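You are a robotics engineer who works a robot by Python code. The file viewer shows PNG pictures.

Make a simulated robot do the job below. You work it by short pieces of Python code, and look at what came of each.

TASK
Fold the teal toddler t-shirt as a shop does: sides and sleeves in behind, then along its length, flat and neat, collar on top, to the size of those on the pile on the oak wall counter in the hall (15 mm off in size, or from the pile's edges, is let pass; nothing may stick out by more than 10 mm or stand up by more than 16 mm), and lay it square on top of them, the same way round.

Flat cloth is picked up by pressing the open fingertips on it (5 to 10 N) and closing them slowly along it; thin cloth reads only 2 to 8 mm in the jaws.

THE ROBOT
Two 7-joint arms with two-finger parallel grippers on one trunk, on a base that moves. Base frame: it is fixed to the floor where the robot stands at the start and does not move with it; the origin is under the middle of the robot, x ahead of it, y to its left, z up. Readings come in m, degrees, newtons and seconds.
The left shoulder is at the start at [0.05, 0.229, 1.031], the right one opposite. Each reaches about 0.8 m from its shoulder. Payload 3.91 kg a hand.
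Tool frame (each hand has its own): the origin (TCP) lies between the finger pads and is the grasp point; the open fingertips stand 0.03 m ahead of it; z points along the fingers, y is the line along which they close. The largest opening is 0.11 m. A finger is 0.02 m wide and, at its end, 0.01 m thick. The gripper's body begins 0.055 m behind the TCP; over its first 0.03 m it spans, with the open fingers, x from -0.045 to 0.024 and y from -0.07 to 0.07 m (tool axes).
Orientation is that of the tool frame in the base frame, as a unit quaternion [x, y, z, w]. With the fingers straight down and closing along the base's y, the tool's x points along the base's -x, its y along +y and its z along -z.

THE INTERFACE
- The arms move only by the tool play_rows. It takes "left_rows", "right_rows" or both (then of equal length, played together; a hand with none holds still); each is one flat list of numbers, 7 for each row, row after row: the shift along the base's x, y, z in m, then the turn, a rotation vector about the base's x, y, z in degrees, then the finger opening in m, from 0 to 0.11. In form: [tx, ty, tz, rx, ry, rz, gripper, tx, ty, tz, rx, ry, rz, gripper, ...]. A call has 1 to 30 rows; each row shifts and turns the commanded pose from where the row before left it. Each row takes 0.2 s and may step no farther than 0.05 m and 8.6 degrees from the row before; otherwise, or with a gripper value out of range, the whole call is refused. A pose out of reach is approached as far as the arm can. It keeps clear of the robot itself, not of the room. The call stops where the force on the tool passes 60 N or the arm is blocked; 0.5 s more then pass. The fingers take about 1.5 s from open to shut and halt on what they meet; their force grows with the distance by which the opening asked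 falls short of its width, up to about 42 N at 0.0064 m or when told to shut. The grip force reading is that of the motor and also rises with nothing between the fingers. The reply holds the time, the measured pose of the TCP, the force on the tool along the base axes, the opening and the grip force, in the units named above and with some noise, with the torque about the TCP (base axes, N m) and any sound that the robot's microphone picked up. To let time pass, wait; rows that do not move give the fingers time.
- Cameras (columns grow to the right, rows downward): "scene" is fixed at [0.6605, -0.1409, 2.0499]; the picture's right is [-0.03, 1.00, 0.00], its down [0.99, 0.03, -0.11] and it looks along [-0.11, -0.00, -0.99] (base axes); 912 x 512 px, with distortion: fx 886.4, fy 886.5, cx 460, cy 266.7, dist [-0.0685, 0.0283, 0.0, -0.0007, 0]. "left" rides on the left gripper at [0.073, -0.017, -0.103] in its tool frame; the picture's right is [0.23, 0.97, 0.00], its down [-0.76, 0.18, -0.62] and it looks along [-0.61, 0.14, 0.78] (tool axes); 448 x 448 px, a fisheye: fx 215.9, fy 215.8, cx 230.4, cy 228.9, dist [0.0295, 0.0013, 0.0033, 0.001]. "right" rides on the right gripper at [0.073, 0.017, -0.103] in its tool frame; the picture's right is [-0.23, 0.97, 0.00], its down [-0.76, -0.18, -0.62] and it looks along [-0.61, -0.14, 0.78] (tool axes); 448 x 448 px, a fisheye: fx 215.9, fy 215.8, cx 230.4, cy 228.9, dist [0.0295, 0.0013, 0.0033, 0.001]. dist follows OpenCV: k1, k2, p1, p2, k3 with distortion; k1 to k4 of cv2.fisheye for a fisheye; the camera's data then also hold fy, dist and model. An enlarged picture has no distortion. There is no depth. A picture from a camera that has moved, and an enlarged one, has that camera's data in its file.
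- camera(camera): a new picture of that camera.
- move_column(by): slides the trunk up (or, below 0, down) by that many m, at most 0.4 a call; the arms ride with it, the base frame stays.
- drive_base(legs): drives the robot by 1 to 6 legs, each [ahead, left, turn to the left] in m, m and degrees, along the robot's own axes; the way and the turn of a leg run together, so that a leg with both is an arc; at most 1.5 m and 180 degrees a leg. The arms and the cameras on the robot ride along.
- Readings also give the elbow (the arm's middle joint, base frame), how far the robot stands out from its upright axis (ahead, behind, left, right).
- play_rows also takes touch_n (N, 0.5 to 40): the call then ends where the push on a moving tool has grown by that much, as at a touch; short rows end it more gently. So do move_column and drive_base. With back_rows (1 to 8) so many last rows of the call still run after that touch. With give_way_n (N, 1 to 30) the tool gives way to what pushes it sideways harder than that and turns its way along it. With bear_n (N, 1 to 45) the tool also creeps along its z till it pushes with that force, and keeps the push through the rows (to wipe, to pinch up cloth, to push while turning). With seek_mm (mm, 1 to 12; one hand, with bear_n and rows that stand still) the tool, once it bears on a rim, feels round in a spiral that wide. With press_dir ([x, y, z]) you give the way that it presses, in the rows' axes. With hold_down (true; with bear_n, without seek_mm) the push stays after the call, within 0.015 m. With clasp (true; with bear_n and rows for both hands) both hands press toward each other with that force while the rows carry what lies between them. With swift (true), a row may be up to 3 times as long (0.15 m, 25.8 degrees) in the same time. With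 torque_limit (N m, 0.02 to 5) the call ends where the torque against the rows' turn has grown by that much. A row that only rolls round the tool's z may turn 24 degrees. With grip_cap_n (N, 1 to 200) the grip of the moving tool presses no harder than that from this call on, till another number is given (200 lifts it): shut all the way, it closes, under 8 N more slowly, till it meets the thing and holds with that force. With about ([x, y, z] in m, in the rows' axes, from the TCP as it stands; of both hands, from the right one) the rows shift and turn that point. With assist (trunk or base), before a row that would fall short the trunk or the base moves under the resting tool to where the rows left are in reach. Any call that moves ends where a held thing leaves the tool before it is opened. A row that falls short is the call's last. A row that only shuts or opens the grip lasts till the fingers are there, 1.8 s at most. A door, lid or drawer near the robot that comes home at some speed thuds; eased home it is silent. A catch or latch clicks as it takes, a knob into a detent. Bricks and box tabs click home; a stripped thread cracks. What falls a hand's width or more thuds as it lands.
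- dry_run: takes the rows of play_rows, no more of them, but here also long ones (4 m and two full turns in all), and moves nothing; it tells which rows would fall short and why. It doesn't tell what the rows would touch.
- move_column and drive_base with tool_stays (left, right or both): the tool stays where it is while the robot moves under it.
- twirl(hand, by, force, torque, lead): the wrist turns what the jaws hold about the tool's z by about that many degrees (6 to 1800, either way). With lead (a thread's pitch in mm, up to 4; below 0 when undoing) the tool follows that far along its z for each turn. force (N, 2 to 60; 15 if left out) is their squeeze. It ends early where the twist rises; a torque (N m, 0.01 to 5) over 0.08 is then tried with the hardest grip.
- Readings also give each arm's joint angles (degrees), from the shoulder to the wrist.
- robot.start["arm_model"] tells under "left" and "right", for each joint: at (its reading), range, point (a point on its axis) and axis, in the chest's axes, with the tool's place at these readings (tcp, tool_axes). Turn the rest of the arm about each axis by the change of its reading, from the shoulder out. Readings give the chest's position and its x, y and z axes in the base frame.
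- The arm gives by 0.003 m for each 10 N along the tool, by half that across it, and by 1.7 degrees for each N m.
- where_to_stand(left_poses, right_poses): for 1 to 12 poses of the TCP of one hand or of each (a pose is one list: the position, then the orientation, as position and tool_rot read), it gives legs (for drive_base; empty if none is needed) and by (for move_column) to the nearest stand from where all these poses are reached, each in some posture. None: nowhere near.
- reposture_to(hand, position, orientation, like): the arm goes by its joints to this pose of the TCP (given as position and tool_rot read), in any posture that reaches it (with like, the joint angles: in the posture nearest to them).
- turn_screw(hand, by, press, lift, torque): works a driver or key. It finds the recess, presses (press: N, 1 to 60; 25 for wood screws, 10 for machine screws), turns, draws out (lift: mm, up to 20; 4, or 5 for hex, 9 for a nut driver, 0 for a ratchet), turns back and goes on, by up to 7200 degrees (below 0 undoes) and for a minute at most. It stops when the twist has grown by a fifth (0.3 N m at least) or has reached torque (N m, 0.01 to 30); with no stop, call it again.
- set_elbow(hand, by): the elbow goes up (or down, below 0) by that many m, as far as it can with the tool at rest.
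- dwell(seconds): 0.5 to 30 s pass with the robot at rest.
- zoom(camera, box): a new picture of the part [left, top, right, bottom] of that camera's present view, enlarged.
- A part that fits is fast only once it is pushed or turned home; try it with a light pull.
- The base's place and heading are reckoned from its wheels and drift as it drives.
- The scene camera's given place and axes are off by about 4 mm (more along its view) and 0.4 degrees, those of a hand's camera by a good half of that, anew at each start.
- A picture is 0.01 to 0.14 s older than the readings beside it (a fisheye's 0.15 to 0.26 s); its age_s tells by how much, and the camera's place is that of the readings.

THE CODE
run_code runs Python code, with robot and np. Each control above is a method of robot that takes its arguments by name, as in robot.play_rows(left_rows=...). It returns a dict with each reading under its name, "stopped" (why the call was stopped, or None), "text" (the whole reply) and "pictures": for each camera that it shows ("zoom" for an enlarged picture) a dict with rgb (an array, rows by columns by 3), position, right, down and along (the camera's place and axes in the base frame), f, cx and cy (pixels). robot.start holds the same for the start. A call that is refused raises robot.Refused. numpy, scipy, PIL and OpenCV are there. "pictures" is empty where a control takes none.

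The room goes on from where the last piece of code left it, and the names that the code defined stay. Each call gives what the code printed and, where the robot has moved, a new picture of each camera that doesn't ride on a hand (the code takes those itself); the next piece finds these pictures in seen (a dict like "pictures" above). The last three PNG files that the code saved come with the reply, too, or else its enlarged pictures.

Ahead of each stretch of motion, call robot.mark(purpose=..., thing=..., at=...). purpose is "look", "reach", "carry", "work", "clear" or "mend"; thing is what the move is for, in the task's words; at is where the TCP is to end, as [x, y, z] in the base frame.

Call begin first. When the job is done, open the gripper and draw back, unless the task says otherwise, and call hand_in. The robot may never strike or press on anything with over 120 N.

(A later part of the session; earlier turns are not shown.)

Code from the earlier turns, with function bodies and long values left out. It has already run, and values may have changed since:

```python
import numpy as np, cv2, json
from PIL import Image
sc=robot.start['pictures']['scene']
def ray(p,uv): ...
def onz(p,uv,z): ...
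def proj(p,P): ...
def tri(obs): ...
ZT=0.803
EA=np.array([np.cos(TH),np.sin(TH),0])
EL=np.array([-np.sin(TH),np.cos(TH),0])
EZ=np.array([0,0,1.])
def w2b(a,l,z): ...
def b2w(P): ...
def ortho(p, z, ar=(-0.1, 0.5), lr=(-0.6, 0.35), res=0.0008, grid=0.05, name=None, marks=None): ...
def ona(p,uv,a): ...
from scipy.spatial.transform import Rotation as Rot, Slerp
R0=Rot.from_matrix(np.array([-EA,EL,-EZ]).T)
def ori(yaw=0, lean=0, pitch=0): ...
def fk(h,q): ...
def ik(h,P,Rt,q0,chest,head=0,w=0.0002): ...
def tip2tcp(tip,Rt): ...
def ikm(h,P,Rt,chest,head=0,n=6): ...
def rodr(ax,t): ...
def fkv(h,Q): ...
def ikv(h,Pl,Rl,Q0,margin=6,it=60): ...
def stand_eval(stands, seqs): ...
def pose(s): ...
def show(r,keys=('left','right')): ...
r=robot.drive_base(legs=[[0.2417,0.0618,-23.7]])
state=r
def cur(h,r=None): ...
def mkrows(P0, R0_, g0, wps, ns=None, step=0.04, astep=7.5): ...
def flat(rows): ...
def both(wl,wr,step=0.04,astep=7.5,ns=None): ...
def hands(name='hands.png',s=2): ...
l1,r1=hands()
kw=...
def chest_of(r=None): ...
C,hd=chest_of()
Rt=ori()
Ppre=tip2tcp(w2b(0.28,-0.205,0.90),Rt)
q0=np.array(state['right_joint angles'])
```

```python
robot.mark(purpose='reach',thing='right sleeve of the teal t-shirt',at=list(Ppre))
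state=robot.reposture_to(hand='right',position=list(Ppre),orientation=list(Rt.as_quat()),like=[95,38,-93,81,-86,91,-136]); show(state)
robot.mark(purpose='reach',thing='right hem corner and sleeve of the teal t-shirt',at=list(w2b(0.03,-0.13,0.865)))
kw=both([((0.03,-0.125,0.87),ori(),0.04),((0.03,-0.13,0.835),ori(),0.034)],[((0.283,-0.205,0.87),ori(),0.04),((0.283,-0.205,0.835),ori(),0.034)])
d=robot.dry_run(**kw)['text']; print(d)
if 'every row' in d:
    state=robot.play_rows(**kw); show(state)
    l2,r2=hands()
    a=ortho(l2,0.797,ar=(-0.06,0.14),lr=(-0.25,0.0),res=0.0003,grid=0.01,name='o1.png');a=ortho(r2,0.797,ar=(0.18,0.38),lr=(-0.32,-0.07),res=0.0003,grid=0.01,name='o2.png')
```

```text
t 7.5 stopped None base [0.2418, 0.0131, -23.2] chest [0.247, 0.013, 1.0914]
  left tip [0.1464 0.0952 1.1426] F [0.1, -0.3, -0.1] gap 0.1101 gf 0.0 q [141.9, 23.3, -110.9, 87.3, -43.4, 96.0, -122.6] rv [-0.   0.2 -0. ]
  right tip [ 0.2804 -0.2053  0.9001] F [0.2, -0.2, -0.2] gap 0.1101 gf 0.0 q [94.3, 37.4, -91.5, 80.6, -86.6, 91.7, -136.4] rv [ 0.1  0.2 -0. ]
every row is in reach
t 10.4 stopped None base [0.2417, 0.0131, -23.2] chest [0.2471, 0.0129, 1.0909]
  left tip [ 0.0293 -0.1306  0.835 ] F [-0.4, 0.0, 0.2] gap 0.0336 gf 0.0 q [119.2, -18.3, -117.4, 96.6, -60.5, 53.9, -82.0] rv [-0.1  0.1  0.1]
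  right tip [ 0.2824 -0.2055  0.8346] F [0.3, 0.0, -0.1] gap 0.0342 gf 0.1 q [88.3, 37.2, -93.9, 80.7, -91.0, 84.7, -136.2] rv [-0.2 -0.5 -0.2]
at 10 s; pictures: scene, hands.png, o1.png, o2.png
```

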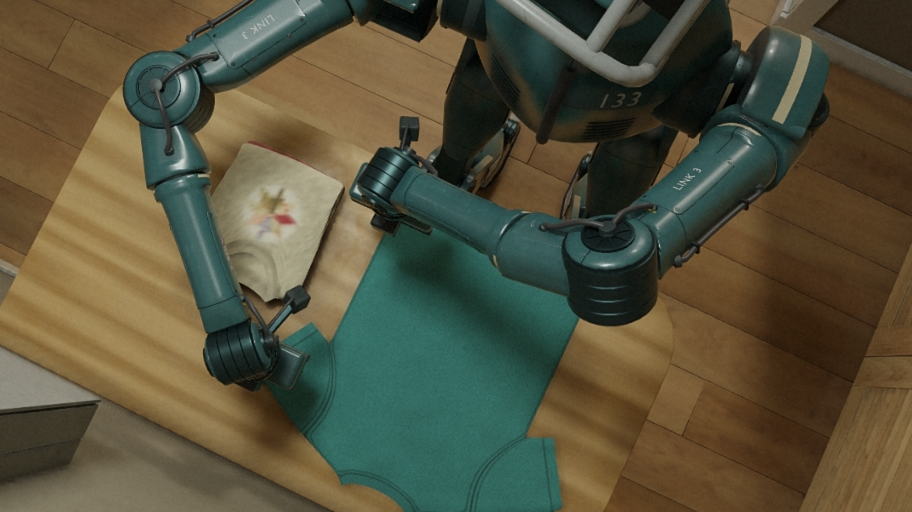

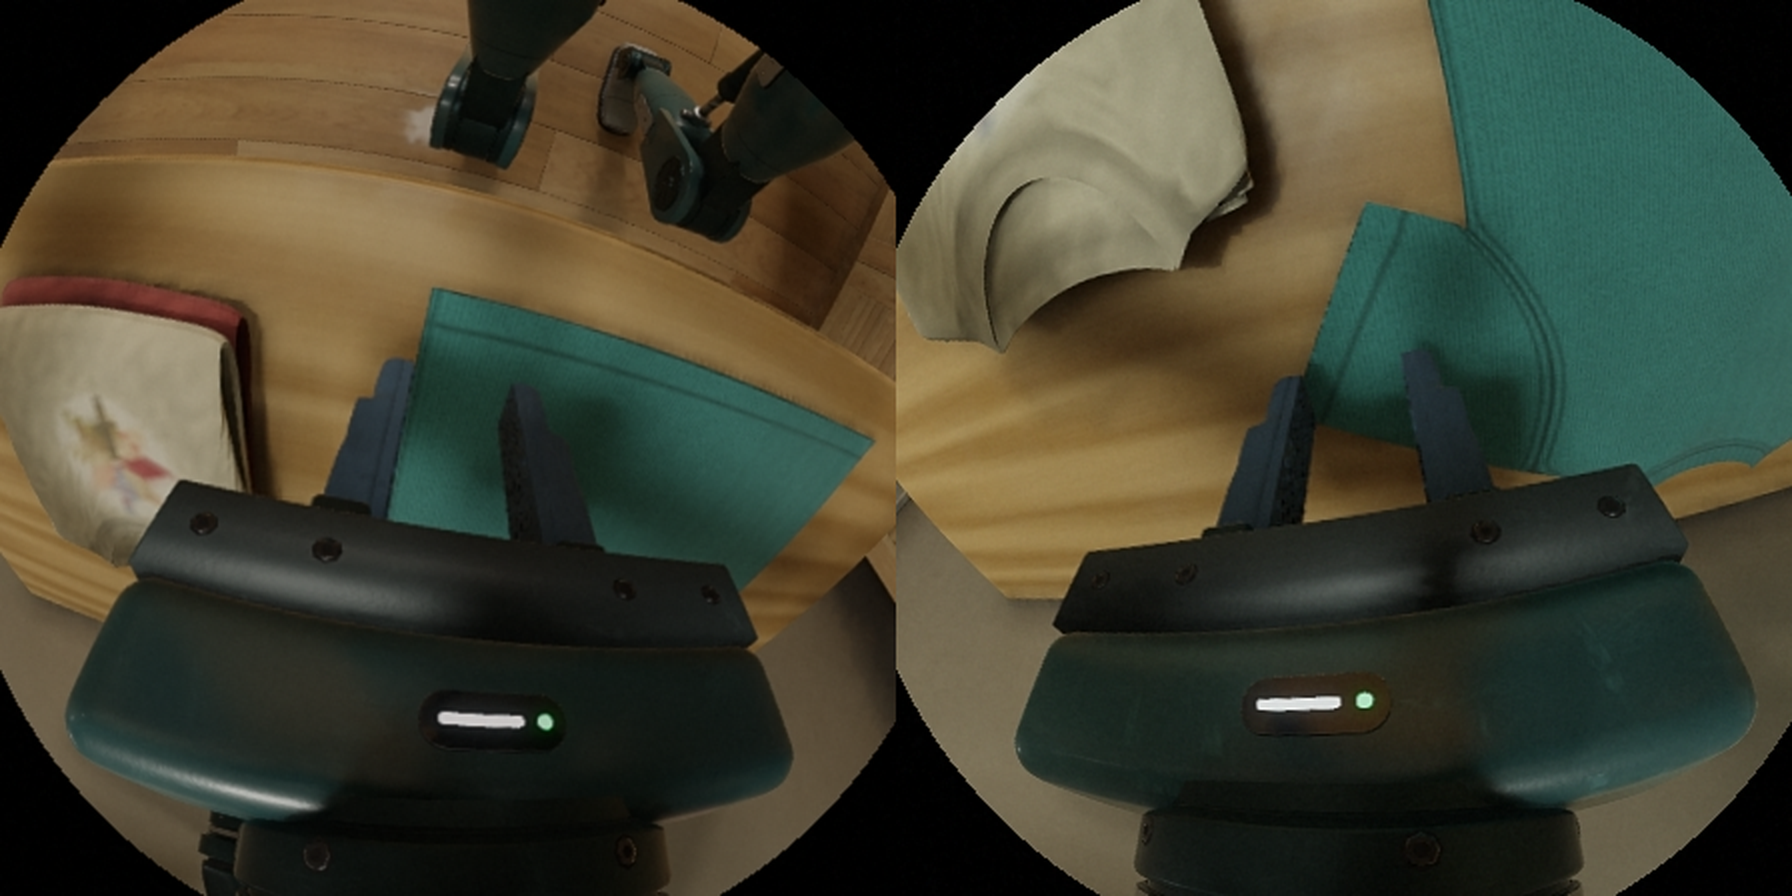

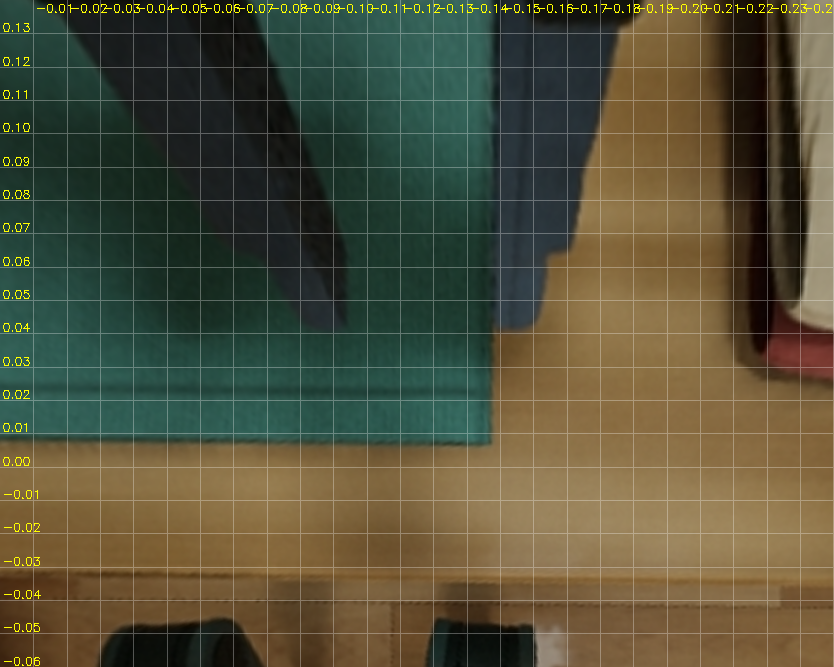

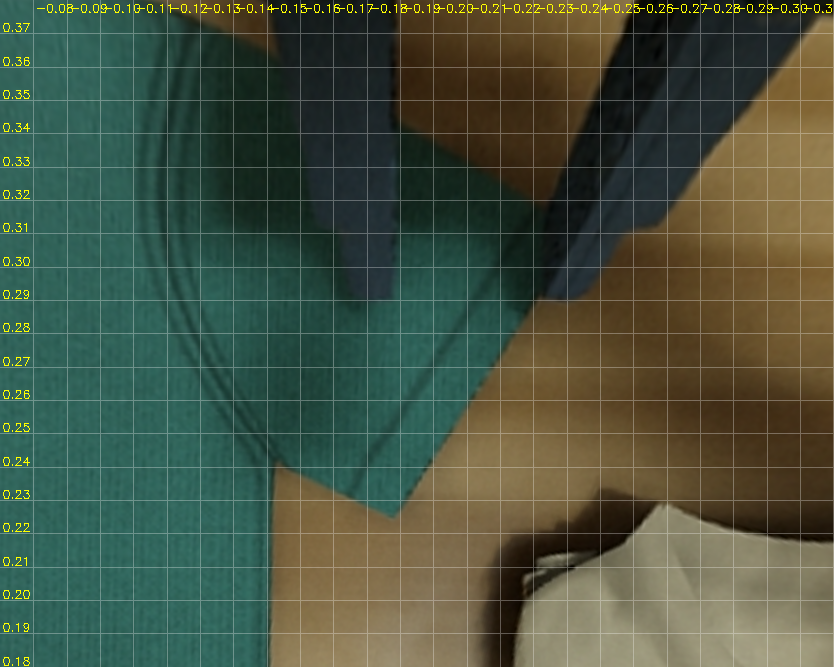

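```python
def T(obs):
    X,res=tri(obs); return b2w(X),res
print(T([(l1,(130.3,38.8)),(l2,(216.3,143.8))]))
print(T([(l1,(273.3,63.3)),(l2,(437,218.5))]))
print(T([(r1,(276.8,189.3)),(r2,(235.3,101))]))
print(T([(r1,(295,191.5)),(r2,(285,113))]))
def teal(im):
    im=im.astype(float); return (im[...,1]-im[...,0])/(im.sum(-1)+30)
def corners(p,z,ar=(-0.05,0.45),lr=(-0.3,0.3),res=0.0005,eps=5):
    im=ortho(p,z,ar,lr,res,grid=0); m=(cv2.GaussianBlur(teal(im),(0,0),1.5)>0.06).astype(np.uint8)
    cs=max(cv2.findContours(m,cv2.RETR_EXTERNAL,cv2.CHAIN_APPROX_NONE)[0],key=len)
    ap=cv2.approxPolyDP(cs,eps,True)[:,0]
    return np.c_[ar[1]-ap[:,1]*res,lr[1]-ap[:,0]*res]
for n,p in(('sc',sc),('l1',l1),('r1',r1),('l2',l2),('r2',r2)):
    print(n,np.round(corners(p,0.797),4).tolist())
```

```text
(array([ 0.0072, -0.1469,  0.7971]), [array([ 0.1, -0.1]), array([-0.2,  0.1])])
(array([0.0096, 0.1524, 0.7959]), [array([ 0.3, -0.4]), array([-0.6,  0.5])])
(array([ 0.2246, -0.1889,  0.8054]), [array([ 0.5, -0.2]), array([-1.6,  0.8])])
(array([ 0.2405, -0.1517,  0.8011]), [array([-0.6,  0.1]), array([ 1.9, -0.3])])
sc [[0.3025, -0.237], [0.3405, -0.174], [0.3855, -0.0715], [0.399, -0.053], [0.3885, -0.032], [0.385, -0.01], [0.3875, 0.0225], [0.396, 0.0435], [0.3085, 0.2295], [0.2955, 0.236], [0.217, 0.1865], [0.231, 0.1535], [0.2295, 0.15], [0.0, 0.149], [-0.001, -0.1515], [0.2285, -0.154], [0.2305, -0.1565], [0.216, -0.1905], [0.296, -0.241]]
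l1 [[0.45, -0.2115], [0.45, -0.1745], [0.44, -0.1685], [0.4405, -0.163], [0.434, -0.1555], [0.443, -0.152], [0.45, -0.157], [0.444, -0.144], [0.4375, -0.144], [0.428, -0.1365], [0.422, -0.1375], [0.423, -0.144], [0.4155, -0.1385], [0.4195, -0.1325], [0.3985, -0.1175], [0.3795, -0.1115], [0.3725, -0.103], [0.3615, -0.1055], [0.351, -0.091], [0.3455, -0.096], [0.346, -0.0895], [0.3395, -0.0885], [0.335, -0.0785], [0.329, -0.084], [0.3245, -0.0785], [0.3215, -0.081], [0.315, -0.076], [0.3165, -0.068], [0.325, -0.0655], [0.3875, -0.069], [0.3985, -0.0565], [0.4, -0.05], [0.389, -0.019], [0.3885, 0.003], [0.3925, 0.0265], [0.4015, 0.0465], [0.39, 0.064], [0.3505, 0.161], [0.3105, 0.229], [0.3015, 0.2295], [0.2295, 0.1855], [0.24, 0.1545], [0.2365, 0.1475], [0.0125, 0.1485], [0.008, -0.133], [0.0105, -0.1475], [0.2325, -0.15], [0.237, -0.156], [0.225, -0.184], [0.226, -0.1905], [0.292, -0.2335], [0.302, -0.2365], [0.313, -0.226], [0.3595, -0.142], [0.367, -0.123], [0.3595, -0.119], [0.363, -0.1125], [0.3775, -0.124], [0.3735, -0.1285], [0.377, -0.1335], [0.3835, -0.1275], [0.3835, -0.137], [0.377, -0.1375], [0.3805, -0.159], [0.4135, -0.1875]]
r1 [[0.3155, -0.2335], [0.3565, -0.164], [0.4005, -0.0635], [0.413, -0.0545], [0.414, -0.0485], [0.4015, -0.0465], [0.361, -0.063], [0.2425, -0.1195], [0.225, -0.1185], [0.223, -0.108], [0.2145, -0.118], [0.1965, -0.1185], [0.2, -0.113], [0.2095, -0.1145], [0.217, -0.105], [0.225, -0.1035], [0.226, -0.098], [0.237, -0.0945], [0.238, -0.1005], [0.244, -0.091], [0.2405, -0.089], [0.2425, -0.0865], [0.2565, -0.085], [0.259, -0.077], [0.2695, -0.07], [0.27, -0.074], [0.2805, -0.0715], [0.2825, -0.078], [0.285, -0.073], [0.2815, -0.071], [0.2885, -0.066], [0.2915, -0.0565], [0.2975, -0.059], [0.319, -0.0475], [0.32, -0.0385], [0.3435, -0.031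], [0.339, -0.0275], [0.361, -0.0155], [0.3645, -0.0175], [0.367, -0.009], [0.382, -0.0095], [0.3925, -0.002], [0.396, 0.006], [0.405, 0.0085], [0.4015, 0.012], [0.4085, 0.0185], [0.4055, 0.0265], [0.412, 0.0335], [0.4025, 0.034], [0.4065, 0.048], [0.3995, 0.046], [0.3955, 0.0585], [0.4, 0.0675], [0.4075, 0.072], [0.406, 0.085], [0.4095, 0.091], [0.398, 0.0805], [0.3925, 0.082], [0.359, 0.162], [0.32, 0.231], [0.306, 0.238], [0.238, 0.197], [0.233, 0.1875], [0.2435, 0.1595], [0.2385, 0.1515], [0.015, 0.1515], [0.0115, -0.1465], [0.24, -0.1505], [0.2425, -0.155], [0.2305, -0.188], [0.3035, -0.2355]]
l2 [[0.45, 0.3], [0.339, 0.3], [0.331, 0.2815], [0.3435, 0.288], [0.339, 0.278], [0.3305, 0.2735], [0.3325, 0.267], [0.321, 0.2445], [0.329, 0.2475], [0.332, 0.2435], [0.3195, 0.2005], [0.331, 0.204], [0.315, 0.192], [0.3055, 0.175], [0.308, 0.1735], [0.3185, 0.185], [0.319, 0.1745], [0.3135, 0.1685], [0.322, 0.1715], [0.309, 0.1645], [0.308, 0.1615], [0.3165, 0.1595], [0.3085, 0.1565], [0.3025, 0.1485], [0.3135, 0.147], [0.305, 0.1375], [0.307, 0.122], [0.299, 0.1085], [0.3035, 0.101], [0.3115, 0.1045], [0.2955, 0.09], [0.2965, 0.071], [0.29, 0.0605], [0.2915, 0.052], [0.298, 0.054], [0.298, 0.048], [0.3045, 0.045], [0.3015, 0.0405], [0.31, 0.038], [0.304, 0.0315], [0.3155, 0.035], [0.314, 0.0245], [0.317, 0.023], [0.3135, 0.018], [0.318, 0.019], [0.319, 0.014], [0.3125, 0.009], [0.3235, 0.0055], [0.32, 0.0], [0.3225, -0.0125], [0.328, -0.0135], [0.3255, -0.023], [0.3335, -0.0255], [0.3215, -0.0345], [0.331, -0.038], [0.323, -0.0435], [0.328, -0.0455], [0.321, -0.05], [0.3265, -0.0555], [0.3195, -0.058], [0.3305, -0.0625], [0.317, -0.0705], [0.323, -0.08], [0.3165, -0.0805], [0.3165, -0.085], [0.3095, -0.089], [0.314, -0.0955], [0.312, -0.098], [0.3025, -0.0965], [0.3015, -0.101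], [0.291, -0.1035], [0.295, -0.1085], [0.3015, -0.108], [0.301, -0.116], [0.3115, -0.119], [0.3015, -0.12], [0.301, -0.1275], [0.2935, -0.125], [0.2905, -0.128], [0.301, -0.136], [0.291, -0.1345], [0.2965, -0.1405], [0.2885, -0.1405], [0.2945, -0.1425], [0.3035, -0.139], [0.3055, -0.145], [0.296, -0.1455], [0.302, -0.1505], [0.2945, -0.152], [0.311, -0.1575], [0.3115, -0.1615], [0.3365, -0.1635], [0.3395, -0.156], [0.353, -0.1515], [0.3505, -0.1475], [0.3735, -0.141], [0.3695, -0.13], [0.381, -0.1285], [0.3745, -0.1255], [0.379, -0.1205], [0.389, -0.1235], [0.4005, -0.1205], [0.387, -0.1135], [0.386, -0.1095], [0.376, -0.109], [0.379, -0.105], [0.3885, -0.106], [0.383, -0.0965], [0.3905, -0.089], [0.4065, -0.0915], [0.399, -0.0885], [0.4, -0.08], [0.391, -0.0775], [0.392, -0.073], [0.386, -0.073], [0.379, -0.0605], [0.3865, -0.052], [0.3815, -0.0445], [0.3865, -0.0385], [0.3815, -0.0005], [0.387, 0.016], [0.3835, 0.0225], [0.3875, 0.034], [0.3845, 0.045], [0.4025, 0.0655], [0.416, 0.073], [0.42, 0.067], [0.4155, 0.061], [0.422, 0.06], [0.427, 0.0525], [0.45, 0.0555]]
r2 [[0.394, 0.0825], [0.3075, 0.042], [0.2315, 0.0205], [0.1795, -0.0505], [0.1555, -0.097], [0.154, -0.15], [0.241, -0.1525], [0.2255, -0.188], [0.2965, -0.2345], [0.2975, -0.2385], [0.293, -0.236], [0.2925, -0.2415], [0.3015, -0.2495], [0.3095, -0.2495], [0.307, -0.2445], [0.313, -0.245], [0.317, -0.237], [0.3165, -0.2475], [0.3105, -0.25], [0.317, -0.2675], [0.355, -0.2925], [0.3555, -0.296], [0.363, -0.2965], [0.365, -0.2915], [0.3685, -0.2995], [0.371, -0.295], [0.3665, -0.284], [0.3705, -0.2835], [0.373, -0.2895], [0.372, -0.285], [0.3805, -0.2805], [0.373, -0.2755], [0.3735, -0.281], [0.361, -0.2775], [0.352, -0.266], [0.3255, -0.2545], [0.3285, -0.252], [0.324, -0.2525], [0.318, -0.2465], [0.3215, -0.2405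], [0.323, -0.244], [0.3265, -0.2405], [0.316, -0.2325], [0.3435, -0.1845], [0.3715, -0.185], [0.366, -0.1745], [0.371, -0.173], [0.3745, -0.1765], [0.3785, -0.17], [0.374, -0.167], [0.3775, -0.1675], [0.377, -0.163], [0.3815, -0.161], [0.376, -0.156], [0.3685, -0.16], [0.3655, -0.156], [0.3585, -0.157], [0.387, -0.105], [0.3865, -0.063], [0.3945, -0.0565], [0.398, -0.0585], [0.408, -0.044], [0.3995, -0.023], [0.398, 0.0065], [0.411, 0.05], [0.4035, 0.0585]]
at 10 s; pictures: none, as the robot has not moved
```

```python
robot.mark(purpose='reach',thing='right hem corner and sleeve of the teal t-shirt',at=list(w2b(0.287,-0.2025,0.828)))
kw=both([((0.024,-0.126,0.807),ori(),0.032)],[((0.2865,-0.2015,0.809),ori(-32),0.032)],ns=[5])
d=robot.dry_run(**kw)['text']; print(d)
state=robot.play_rows(**kw); show(state)
still=lambda g,n: [0,0,0,0,0,0,g]*n
state=robot.play_rows(left_rows=still(0.032,5),right_rows=still(0.032,5),bear_n=7); show(state); print(state['text'][-400:])
l3,r3=hands()
```

```text
every row is in reach
t 11.9 stopped None base [0.2417, 0.0131, -23.2] chest [0.2469, 0.013, 1.091]
  left tip [ 0.0241 -0.1251  0.8065] F [-0.6, -0.1, -0.3] gap 0.0336 gf 0.1 q [110.5, -16.7, -116.3, 97.7, -71.8, 57.1, -76.0] rv [ 0.2 -0.2 -0. ]
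  right tip [ 0.2872 -0.201   0.8088] F [0.1, 0.3, 0.0] gap 0.0314 gf 0.0 q [85.6, 35.2, -94.5, 77.3, -91.8, 82.5, -105.6] rv [ -0.    0.2 -31.8]
t 13.5 stopped None base [0.2417, 0.0131, -23.2] chest [0.2463, 0.0135, 1.0909]
  left tip [ 0.0239 -0.1256  0.7988] F [0.4, -0.3, 7.6] gap 0.032 gf 0.1 q [109.7, -17.4, -117.2, 97.1, -72.4, 56.5, -75.6] rv [ 0.2 -0.4  0.1]
  right tip [ 0.2873 -0.201   0.8032] F [-1.0, -0.4, 7.3] gap 0.0314 gf 0.7 q [85.0, 35.0, -94.6, 77.0, -92.2, 81.9, -105.9] rv [ -0.1   0.1 -31.5]
, -0.47, 1.0659]
left joints allow a turn about the tool's z of: [100.0, -80.0]
right joints allow a turn about the tool's z of: [280.0, -60.0]
trunk travel left (down, up): [-0.311, 0.192]
robot x, y, heading: [0.2417, 0.0131, -23.2]
stands out: [0.6, 0.3, 0.3, 0.46]
chest position: [0.2463, 0.0135, 1.0909]
chest axes: [[0.9182, -0.3961, 0.0011], [0.3961, 0.9182, -0.0003], [-0.0008, 0.0007, 1.0]]
at 14 s; pictures: scene, hands.png
```

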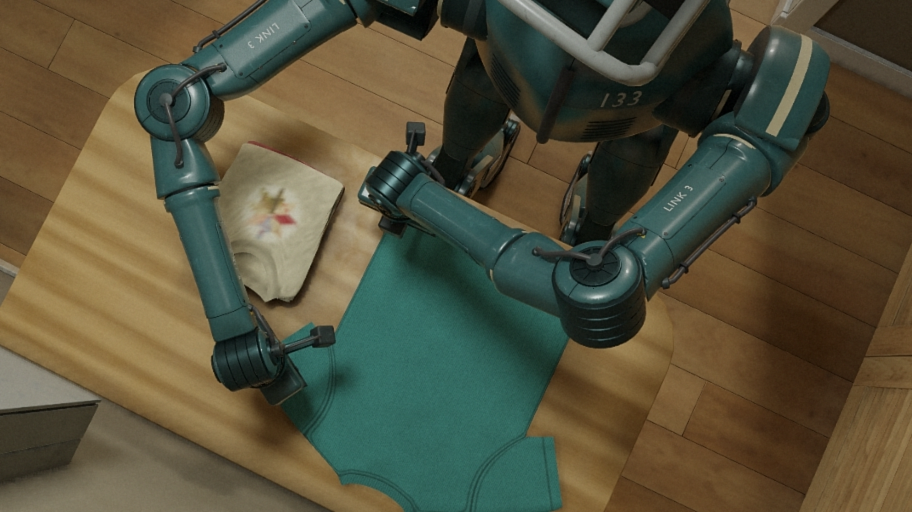

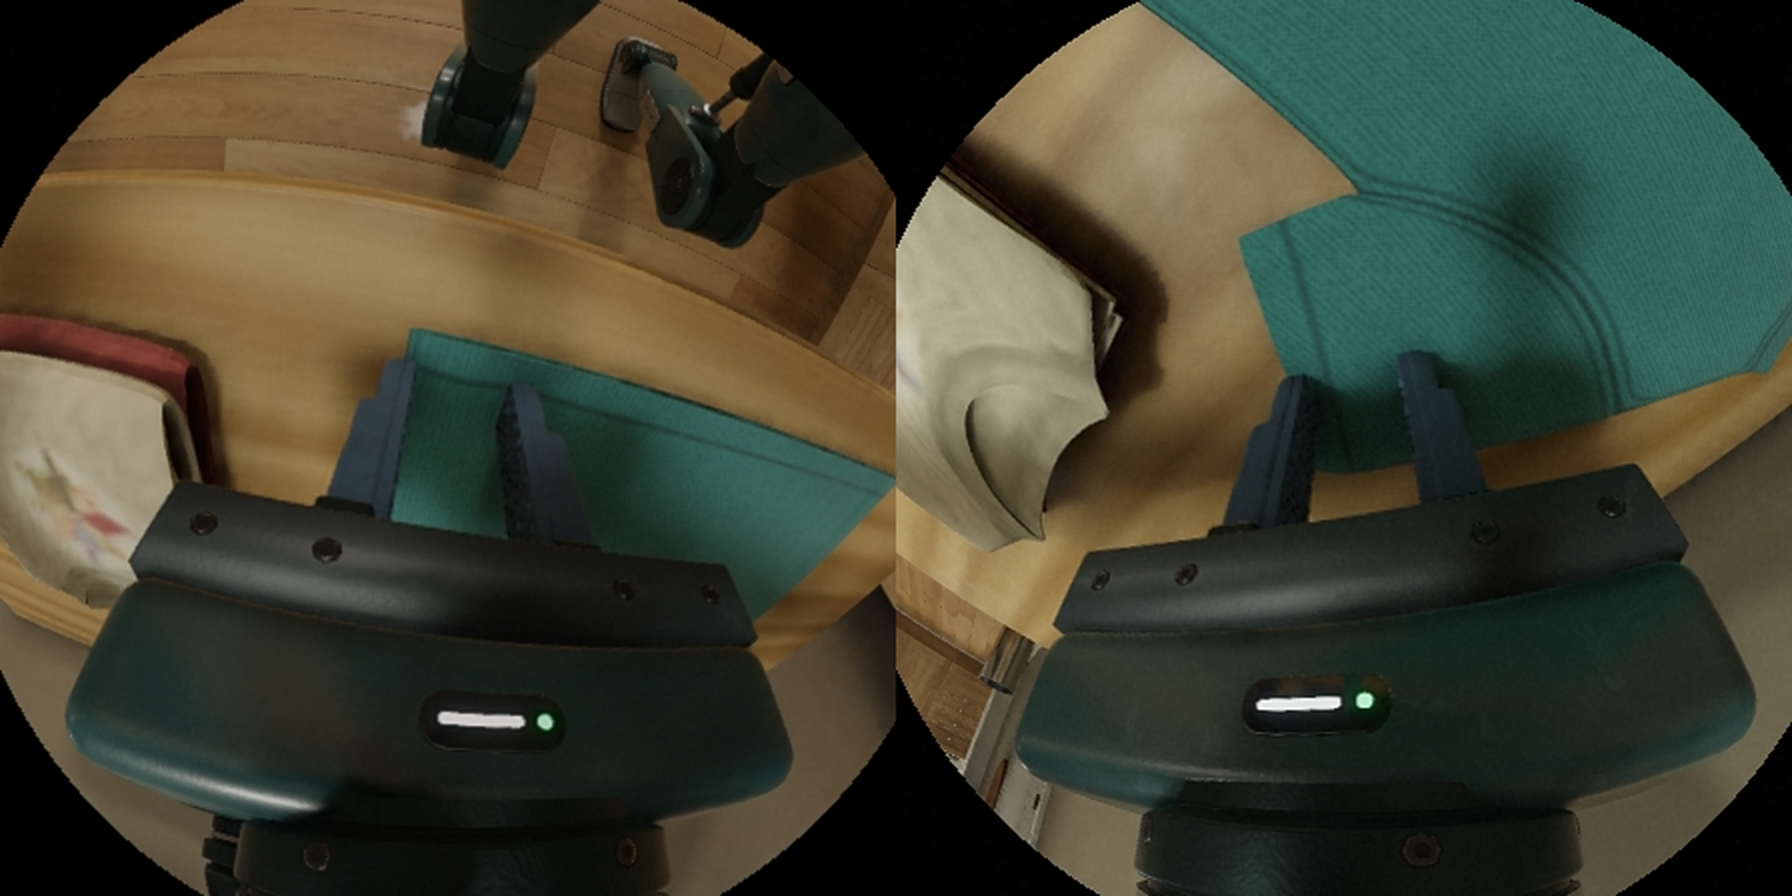

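```python
def closerows(dirw,g0,n=10,frac=0.5,tail=3,gend=0.004):
    d=dirw[0]*EA+dirw[1]*EL; rows=[]; g=g0
    for k in range(1,n+1):
        g1=g0*(1-k/n); s=frac*(max(g,gend)-max(g1,gend)); g=g1
        rows.append(list(d*s)+[0,0,0,max(g1,0)])
    rows+= [[0,0,0,0,0,0,0]]*tail
    return flat(rows)
robot.mark(purpose='work',thing='teal t-shirt: pinch the right side',at=list(w2b(0.294,-0.19,0.833)))
state=robot.play_rows(left_rows=closerows((0,1),0.032),right_rows=closerows((0.53,0.848),0.032),bear_n=7); show(state)
l4,r4=hands()
za=robot.zoom(camera='left',box=[170,130,300,260])['pictures']['zoom']; zb=robot.zoom(camera='right',box=[160,130,290,260])['pictures']['zoom']
Image.fromarray(np.hstack([za['rgb'],zb['rgb']])).resize((1344,672),Image.LANCZOS).save('zz.png')
```

```text
t 16.5 stopped None base [0.2417, 0.0131, -23.2] chest [0.2462, 0.0133, 1.0908]
  left tip [ 0.0236 -0.1129  0.7988] F [-1.4, -1.2, 6.9] gap 0.0032 gf 42.2 q [110.1, -15.3, -117.6, 99.9, -73.2, 55.7, -75.1] rv [ 0.1 -0.1  0.1]
  right tip [ 0.2938 -0.1895  0.8031] F [-1.6, -1.1, 6.7] gap 0.0032 gf 42.2 q [84.8, 32.9, -94.3, 74.8, -92.1, 81.7, -105.7] rv [  0.5  -0.  -31.9]
at 17 s; pictures: scene, hands.png, zz.png
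```

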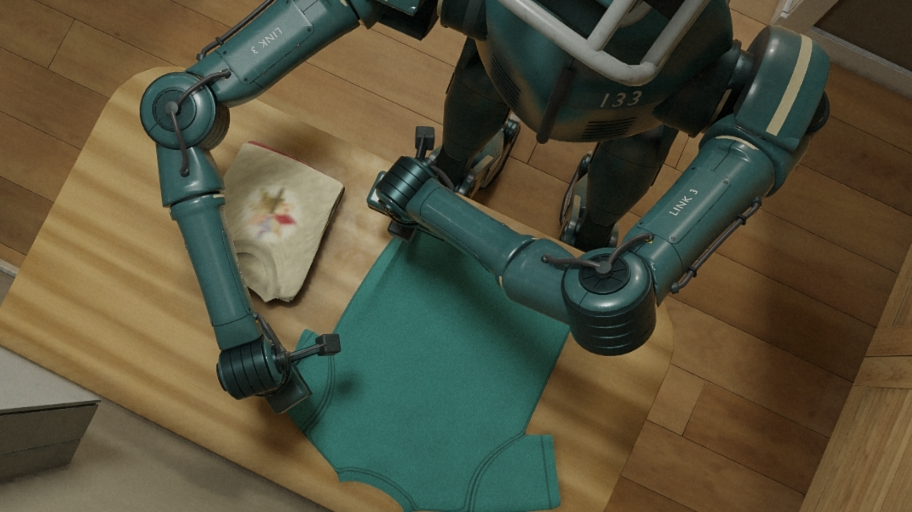

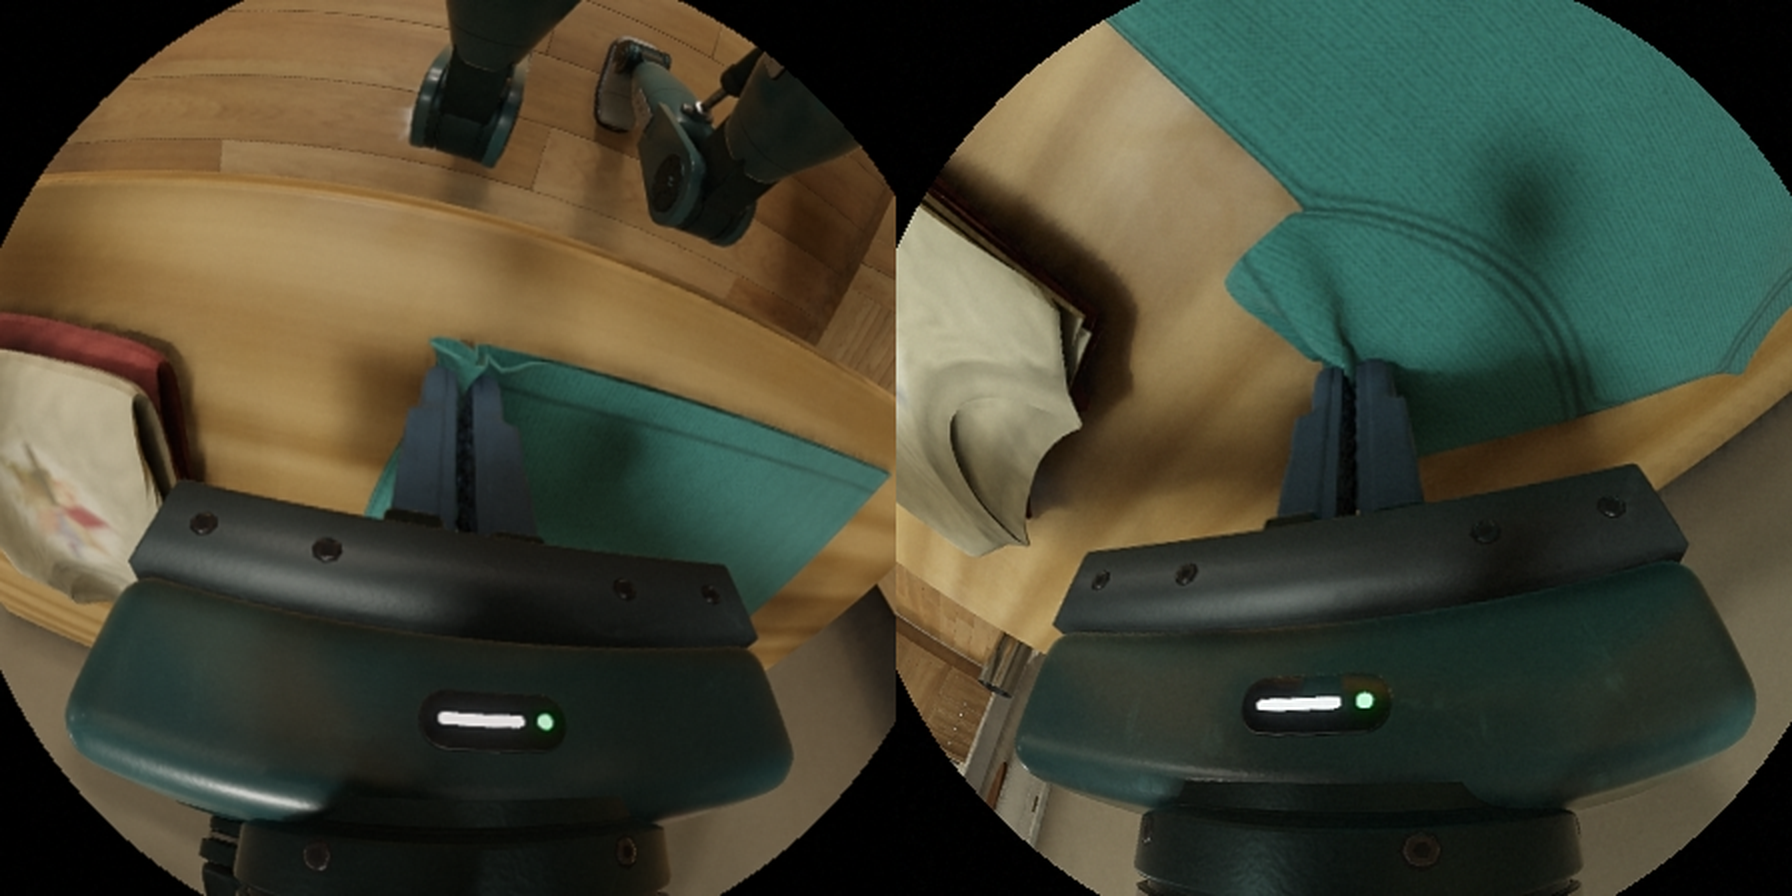

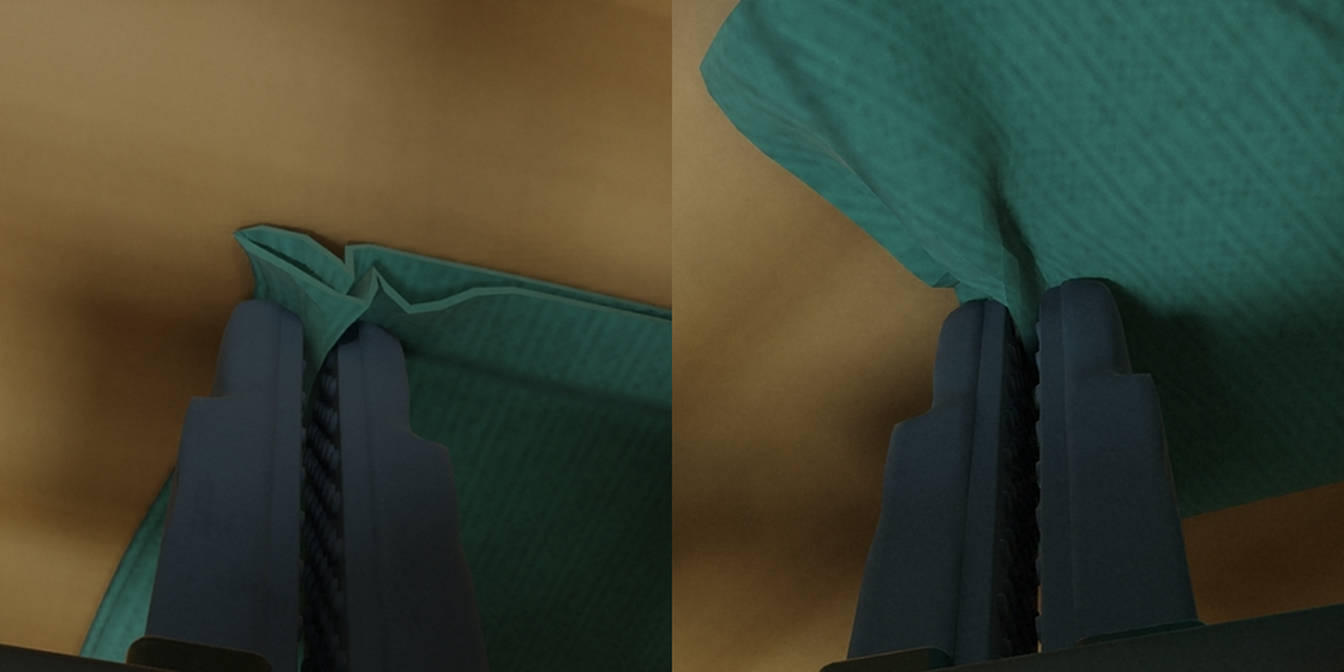

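```python
SOFF=0.0095*EA+0.0033*EL
def fix(p):
    p=dict(p); p['position']=np.array(p['position'])+SOFF; return p
def scene(box=None):
    if box is None: return fix(robot.camera(camera='scene')['pictures']['scene'])
    return fix(robot.zoom(camera='scene',box=box)['pictures']['zoom'])
s0=fix(sc)
s1=scene()
print(np.round(corners(s0,0.80),4).tolist())
A=ortho(s0,0.80,ar=(-0.05,0.45),lr=(-0.3,0.3),res=0.0006,grid=0); B=ortho(s1,0.80,ar=(-0.05,0.45),lr=(-0.3,0.3),res=0.0006,grid=0.05,name='o1.png')
B=np.array(Image.open('o1.png')); m=(cv2.GaussianBlur(teal(A),(0,0),1.5)>0.06).astype(np.uint8)
cv2.drawContours(B,cv2.findContours(m,cv2.RETR_EXTERNAL,cv2.CHAIN_APPROX_NONE)[0],-1,(255,0,0),1); Image.fromarray(B).save('o1.png')
```

```text
[[0.3105, -0.234], [0.35, -0.1695], [0.3945, -0.068], [0.408, -0.0495], [0.3975, -0.0285], [0.394, -0.0065], [0.3965, 0.026], [0.405, 0.0465], [0.3175, 0.2325], [0.304, 0.2385], [0.2285, 0.1915], [0.2265, 0.187], [0.2405, 0.1565], [0.237, 0.1525], [0.01, 0.152], [0.0085, -0.147], [0.2385, -0.1505], [0.2255, -0.187], [0.3055, -0.237]]
at 17 s; pictures: o1.png
```

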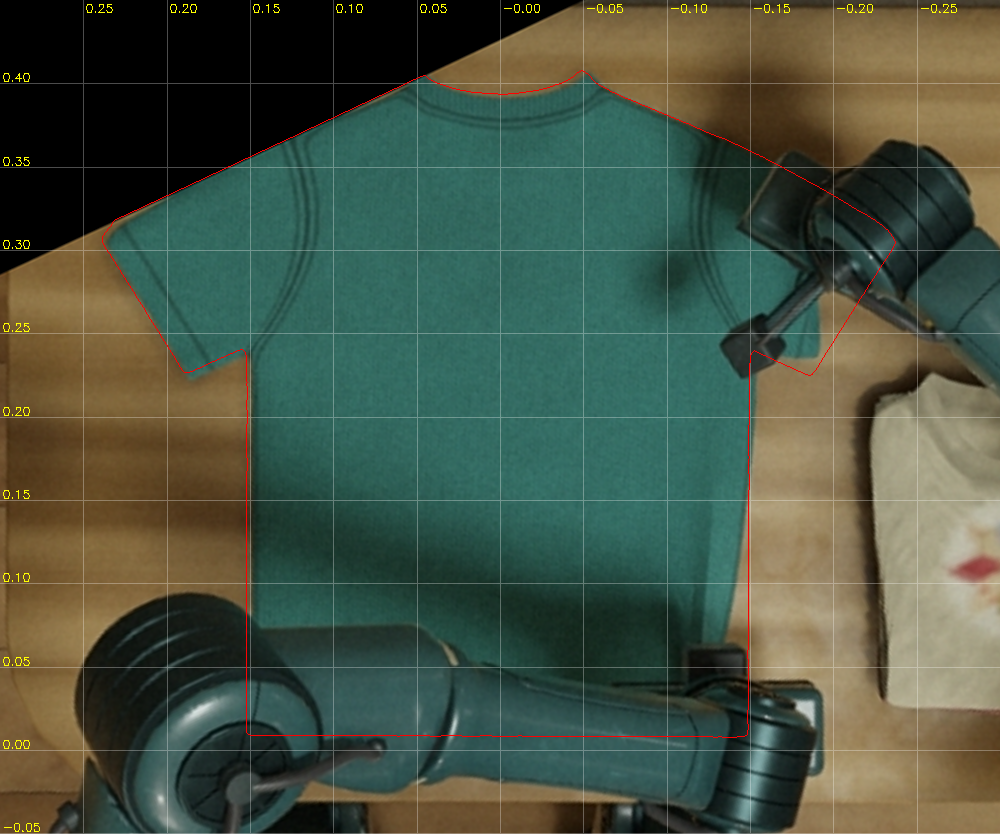

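```python
def tipw(h,r=None):
    P,Rt=cur(h,r); return b2w(P+0.03*Rt.apply([0,0,1]))
def arc(p0,p1,H,n,orif,g=0.0,bump_a=0.0):
    w=[]
    for k in range(1,n+1):
        t=k/n; s=0.5*t+0.5*(0.5-0.5*np.cos(np.pi*t)); ph=np.pi*s
        u=0.65*(0.5-0.5*np.cos(ph))+0.35*s
        hh=0.65*np.sin(ph)+0.35*(1-abs(2*s-1)**1.5)
        p=np.array(p0)*(1-u)+np.array(p1)*u+np.array([bump_a*np.sin(ph),0,H*hh])
        w.append((p,orif(s),g))
    return w
n=20
wl=arc(tipw('left'),(0.0236,-0.064,0.807),0.019,n,lambda s:ori(0,30*s,0),bump_a=0.002)
wr=arc(tipw('right'),(0.2935,0.013,0.8135),0.082,n,lambda s:ori(-32+64*s,30*s,18*s+14*np.sin(np.pi*s)))
kw=both(wl,wr,ns=[1]*n)
d=robot.dry_run(**kw)['text']; print(d)
if 'every row' in d:
    robot.mark(purpose='work',thing='teal t-shirt: fold the right side and sleeve in',at=list(tip2tcp(w2b(*wr[-1][0]),wr[-1][1])))
    state=robot.play_rows(**kw); show(state)
    l5,r5=hands()
    _=ortho(scene(),0.80,ar=(-0.05,0.45),lr=(-0.3,0.3),res=0.0006,grid=0.05,name='o1.png')
```

```text
every row is in reach
t 21.0 stopped None base [0.2418, 0.0131, -23.2] chest [0.2465, 0.013, 1.091]
  left tip [ 0.024  -0.0634  0.8074] F [0.2, -1.3, 8.9] gap 0.0032 gf 42.2 q [107.0, 12.9, -125.1, 126.1, -115.0, 28.2, -55.1] rv [-30.1  -0.2  -0.3]
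  right tip [0.2941 0.013  0.8099] F [-0.1, -0.1, 2.7] gap 0.0032 gf 42.3 q [88.3, -13.4, -110.9, 53.5, -108.0, 92.8, -147.4] rv [-34.5  -9.3  35.6]
at 22 s; pictures: scene, hands.png, o1.png
```

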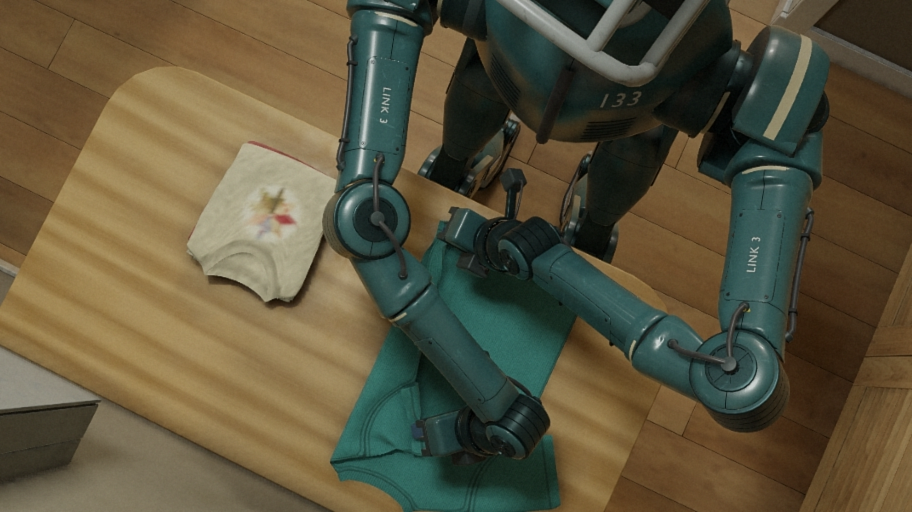

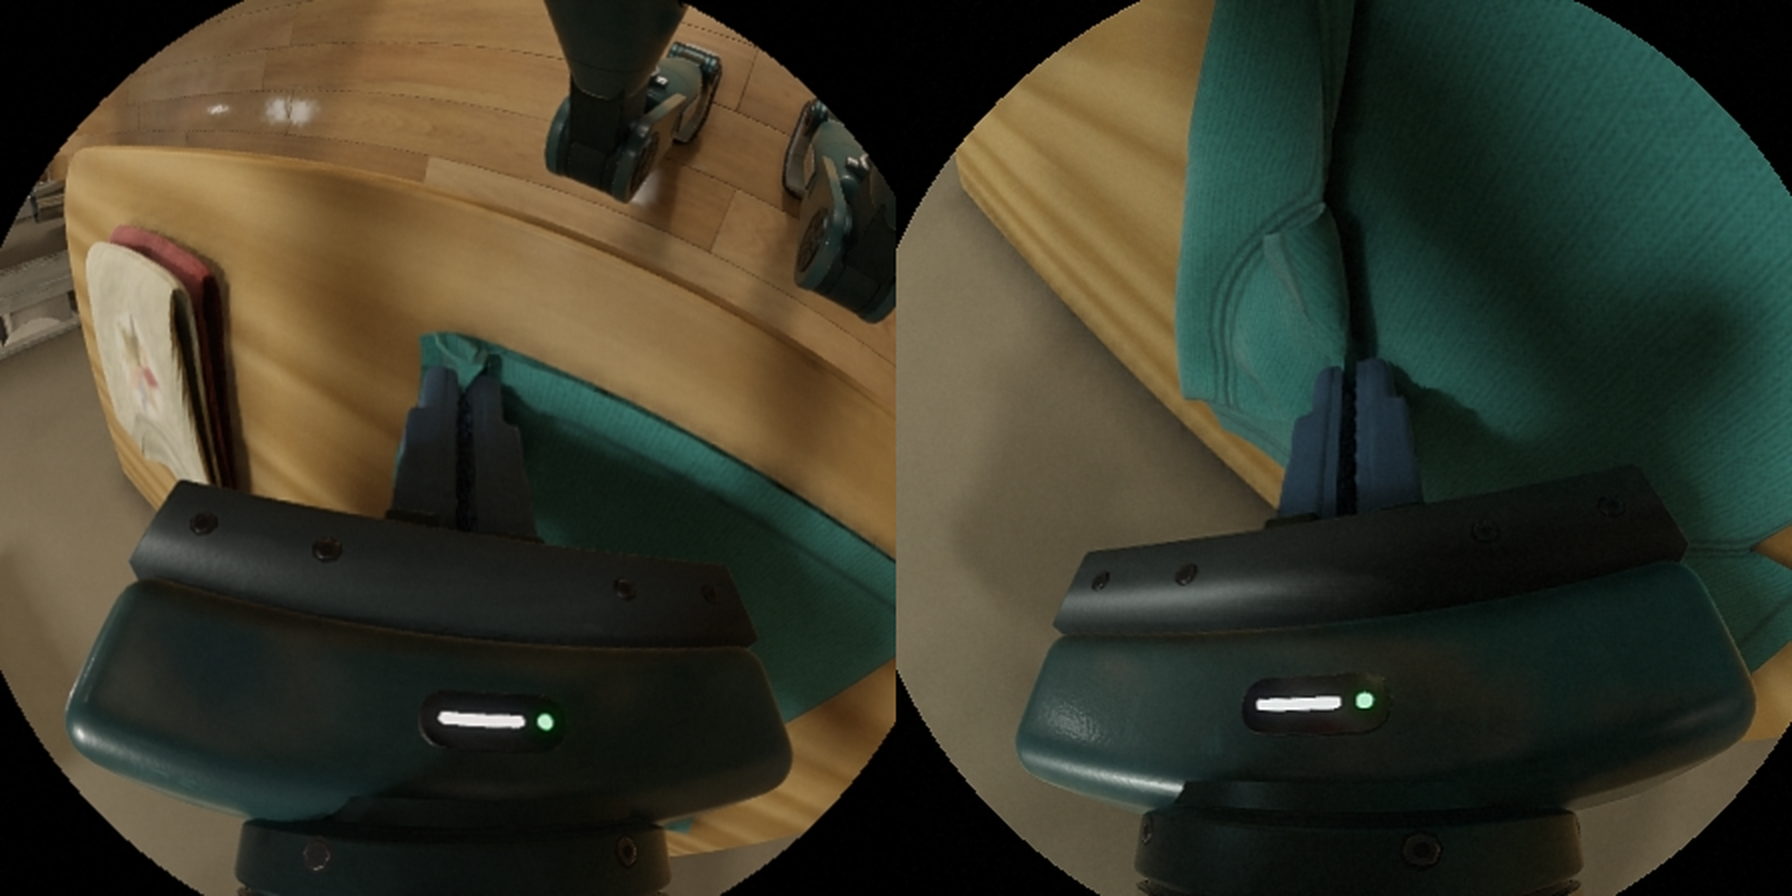

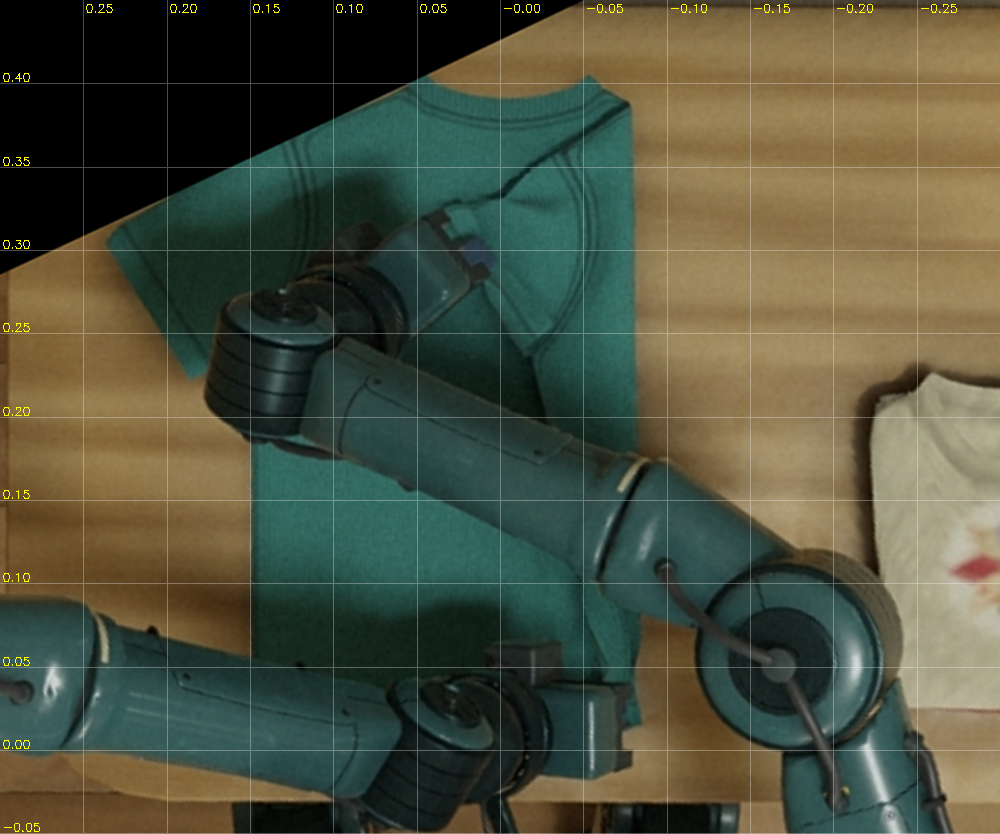

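```python
robot.mark(purpose='clear',thing='teal t-shirt',at=list(w2b(0.29,0.07,0.89)))
pl=tipw('left'); pr=tipw('right'); Rl=cur('left')[1]; Rr=cur('right')[1]
nr=np.array([-0.53,0.848,0])
wl=[(pl+[0,0.004,0.005],Rl,0.012),(pl+[0,0.009,0.009],Rl,0.022),(pl+[0,0.014,0.013],Rl,0.032),(pl+[0,0.03,0.03],ori(0,27,0),0.032),(pl+[0,0.06,0.06],ori(0,18,0),0.032)]
wr=[(pr+nr*0.004+[0,0,0.005],Rr,0.012),(pr+nr*0.009+[0,0,0.009],Rr,0.022),(pr+nr*0.014+[0,0,0.014],Rr,0.032),(pr+nr*0.03+[0,0,0.03],ori(30,27,18),0.032),(pr+nr*0.05+[0,0,0.06],ori(24,18,16),0.032)]
kw=both(wl,wr,ns=[2,1,1,2,2])
d=robot.dry_run(**kw)['text']; print(d)
state=robot.play_rows(**kw); show(state)
l5,r5=hands()
_=ortho(scene(),0.80,ar=(-0.05,0.45),lr=(-0.3,0.3),res=0.0006,grid=0.05,name='o1.png')
```

```text
every row is in reach
t 23.7 stopped None base [0.2417, 0.0131, -23.2] chest [0.247, 0.0128, 1.0912]
  left tip [ 0.0238 -0.0016  0.8644] F [-0.3, 0.2, -0.1] gap 0.0317 gf 0.1 q [125.1, 16.3, -125.0, 131.2, -80.4, 34.4, -77.3] rv [-17.7   0.2   0.2]
  right tip [0.2682 0.0555 0.8692] F [-0.4, -0.1, -0.4] gap 0.0326 gf 0.0 q [93.9, -9.5, -100.2, 62.3, -102.1, 93.7, -134.8] rv [-20.7 -11.5  26.2]
at 24 s; pictures: scene, hands.png, o1.png
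```

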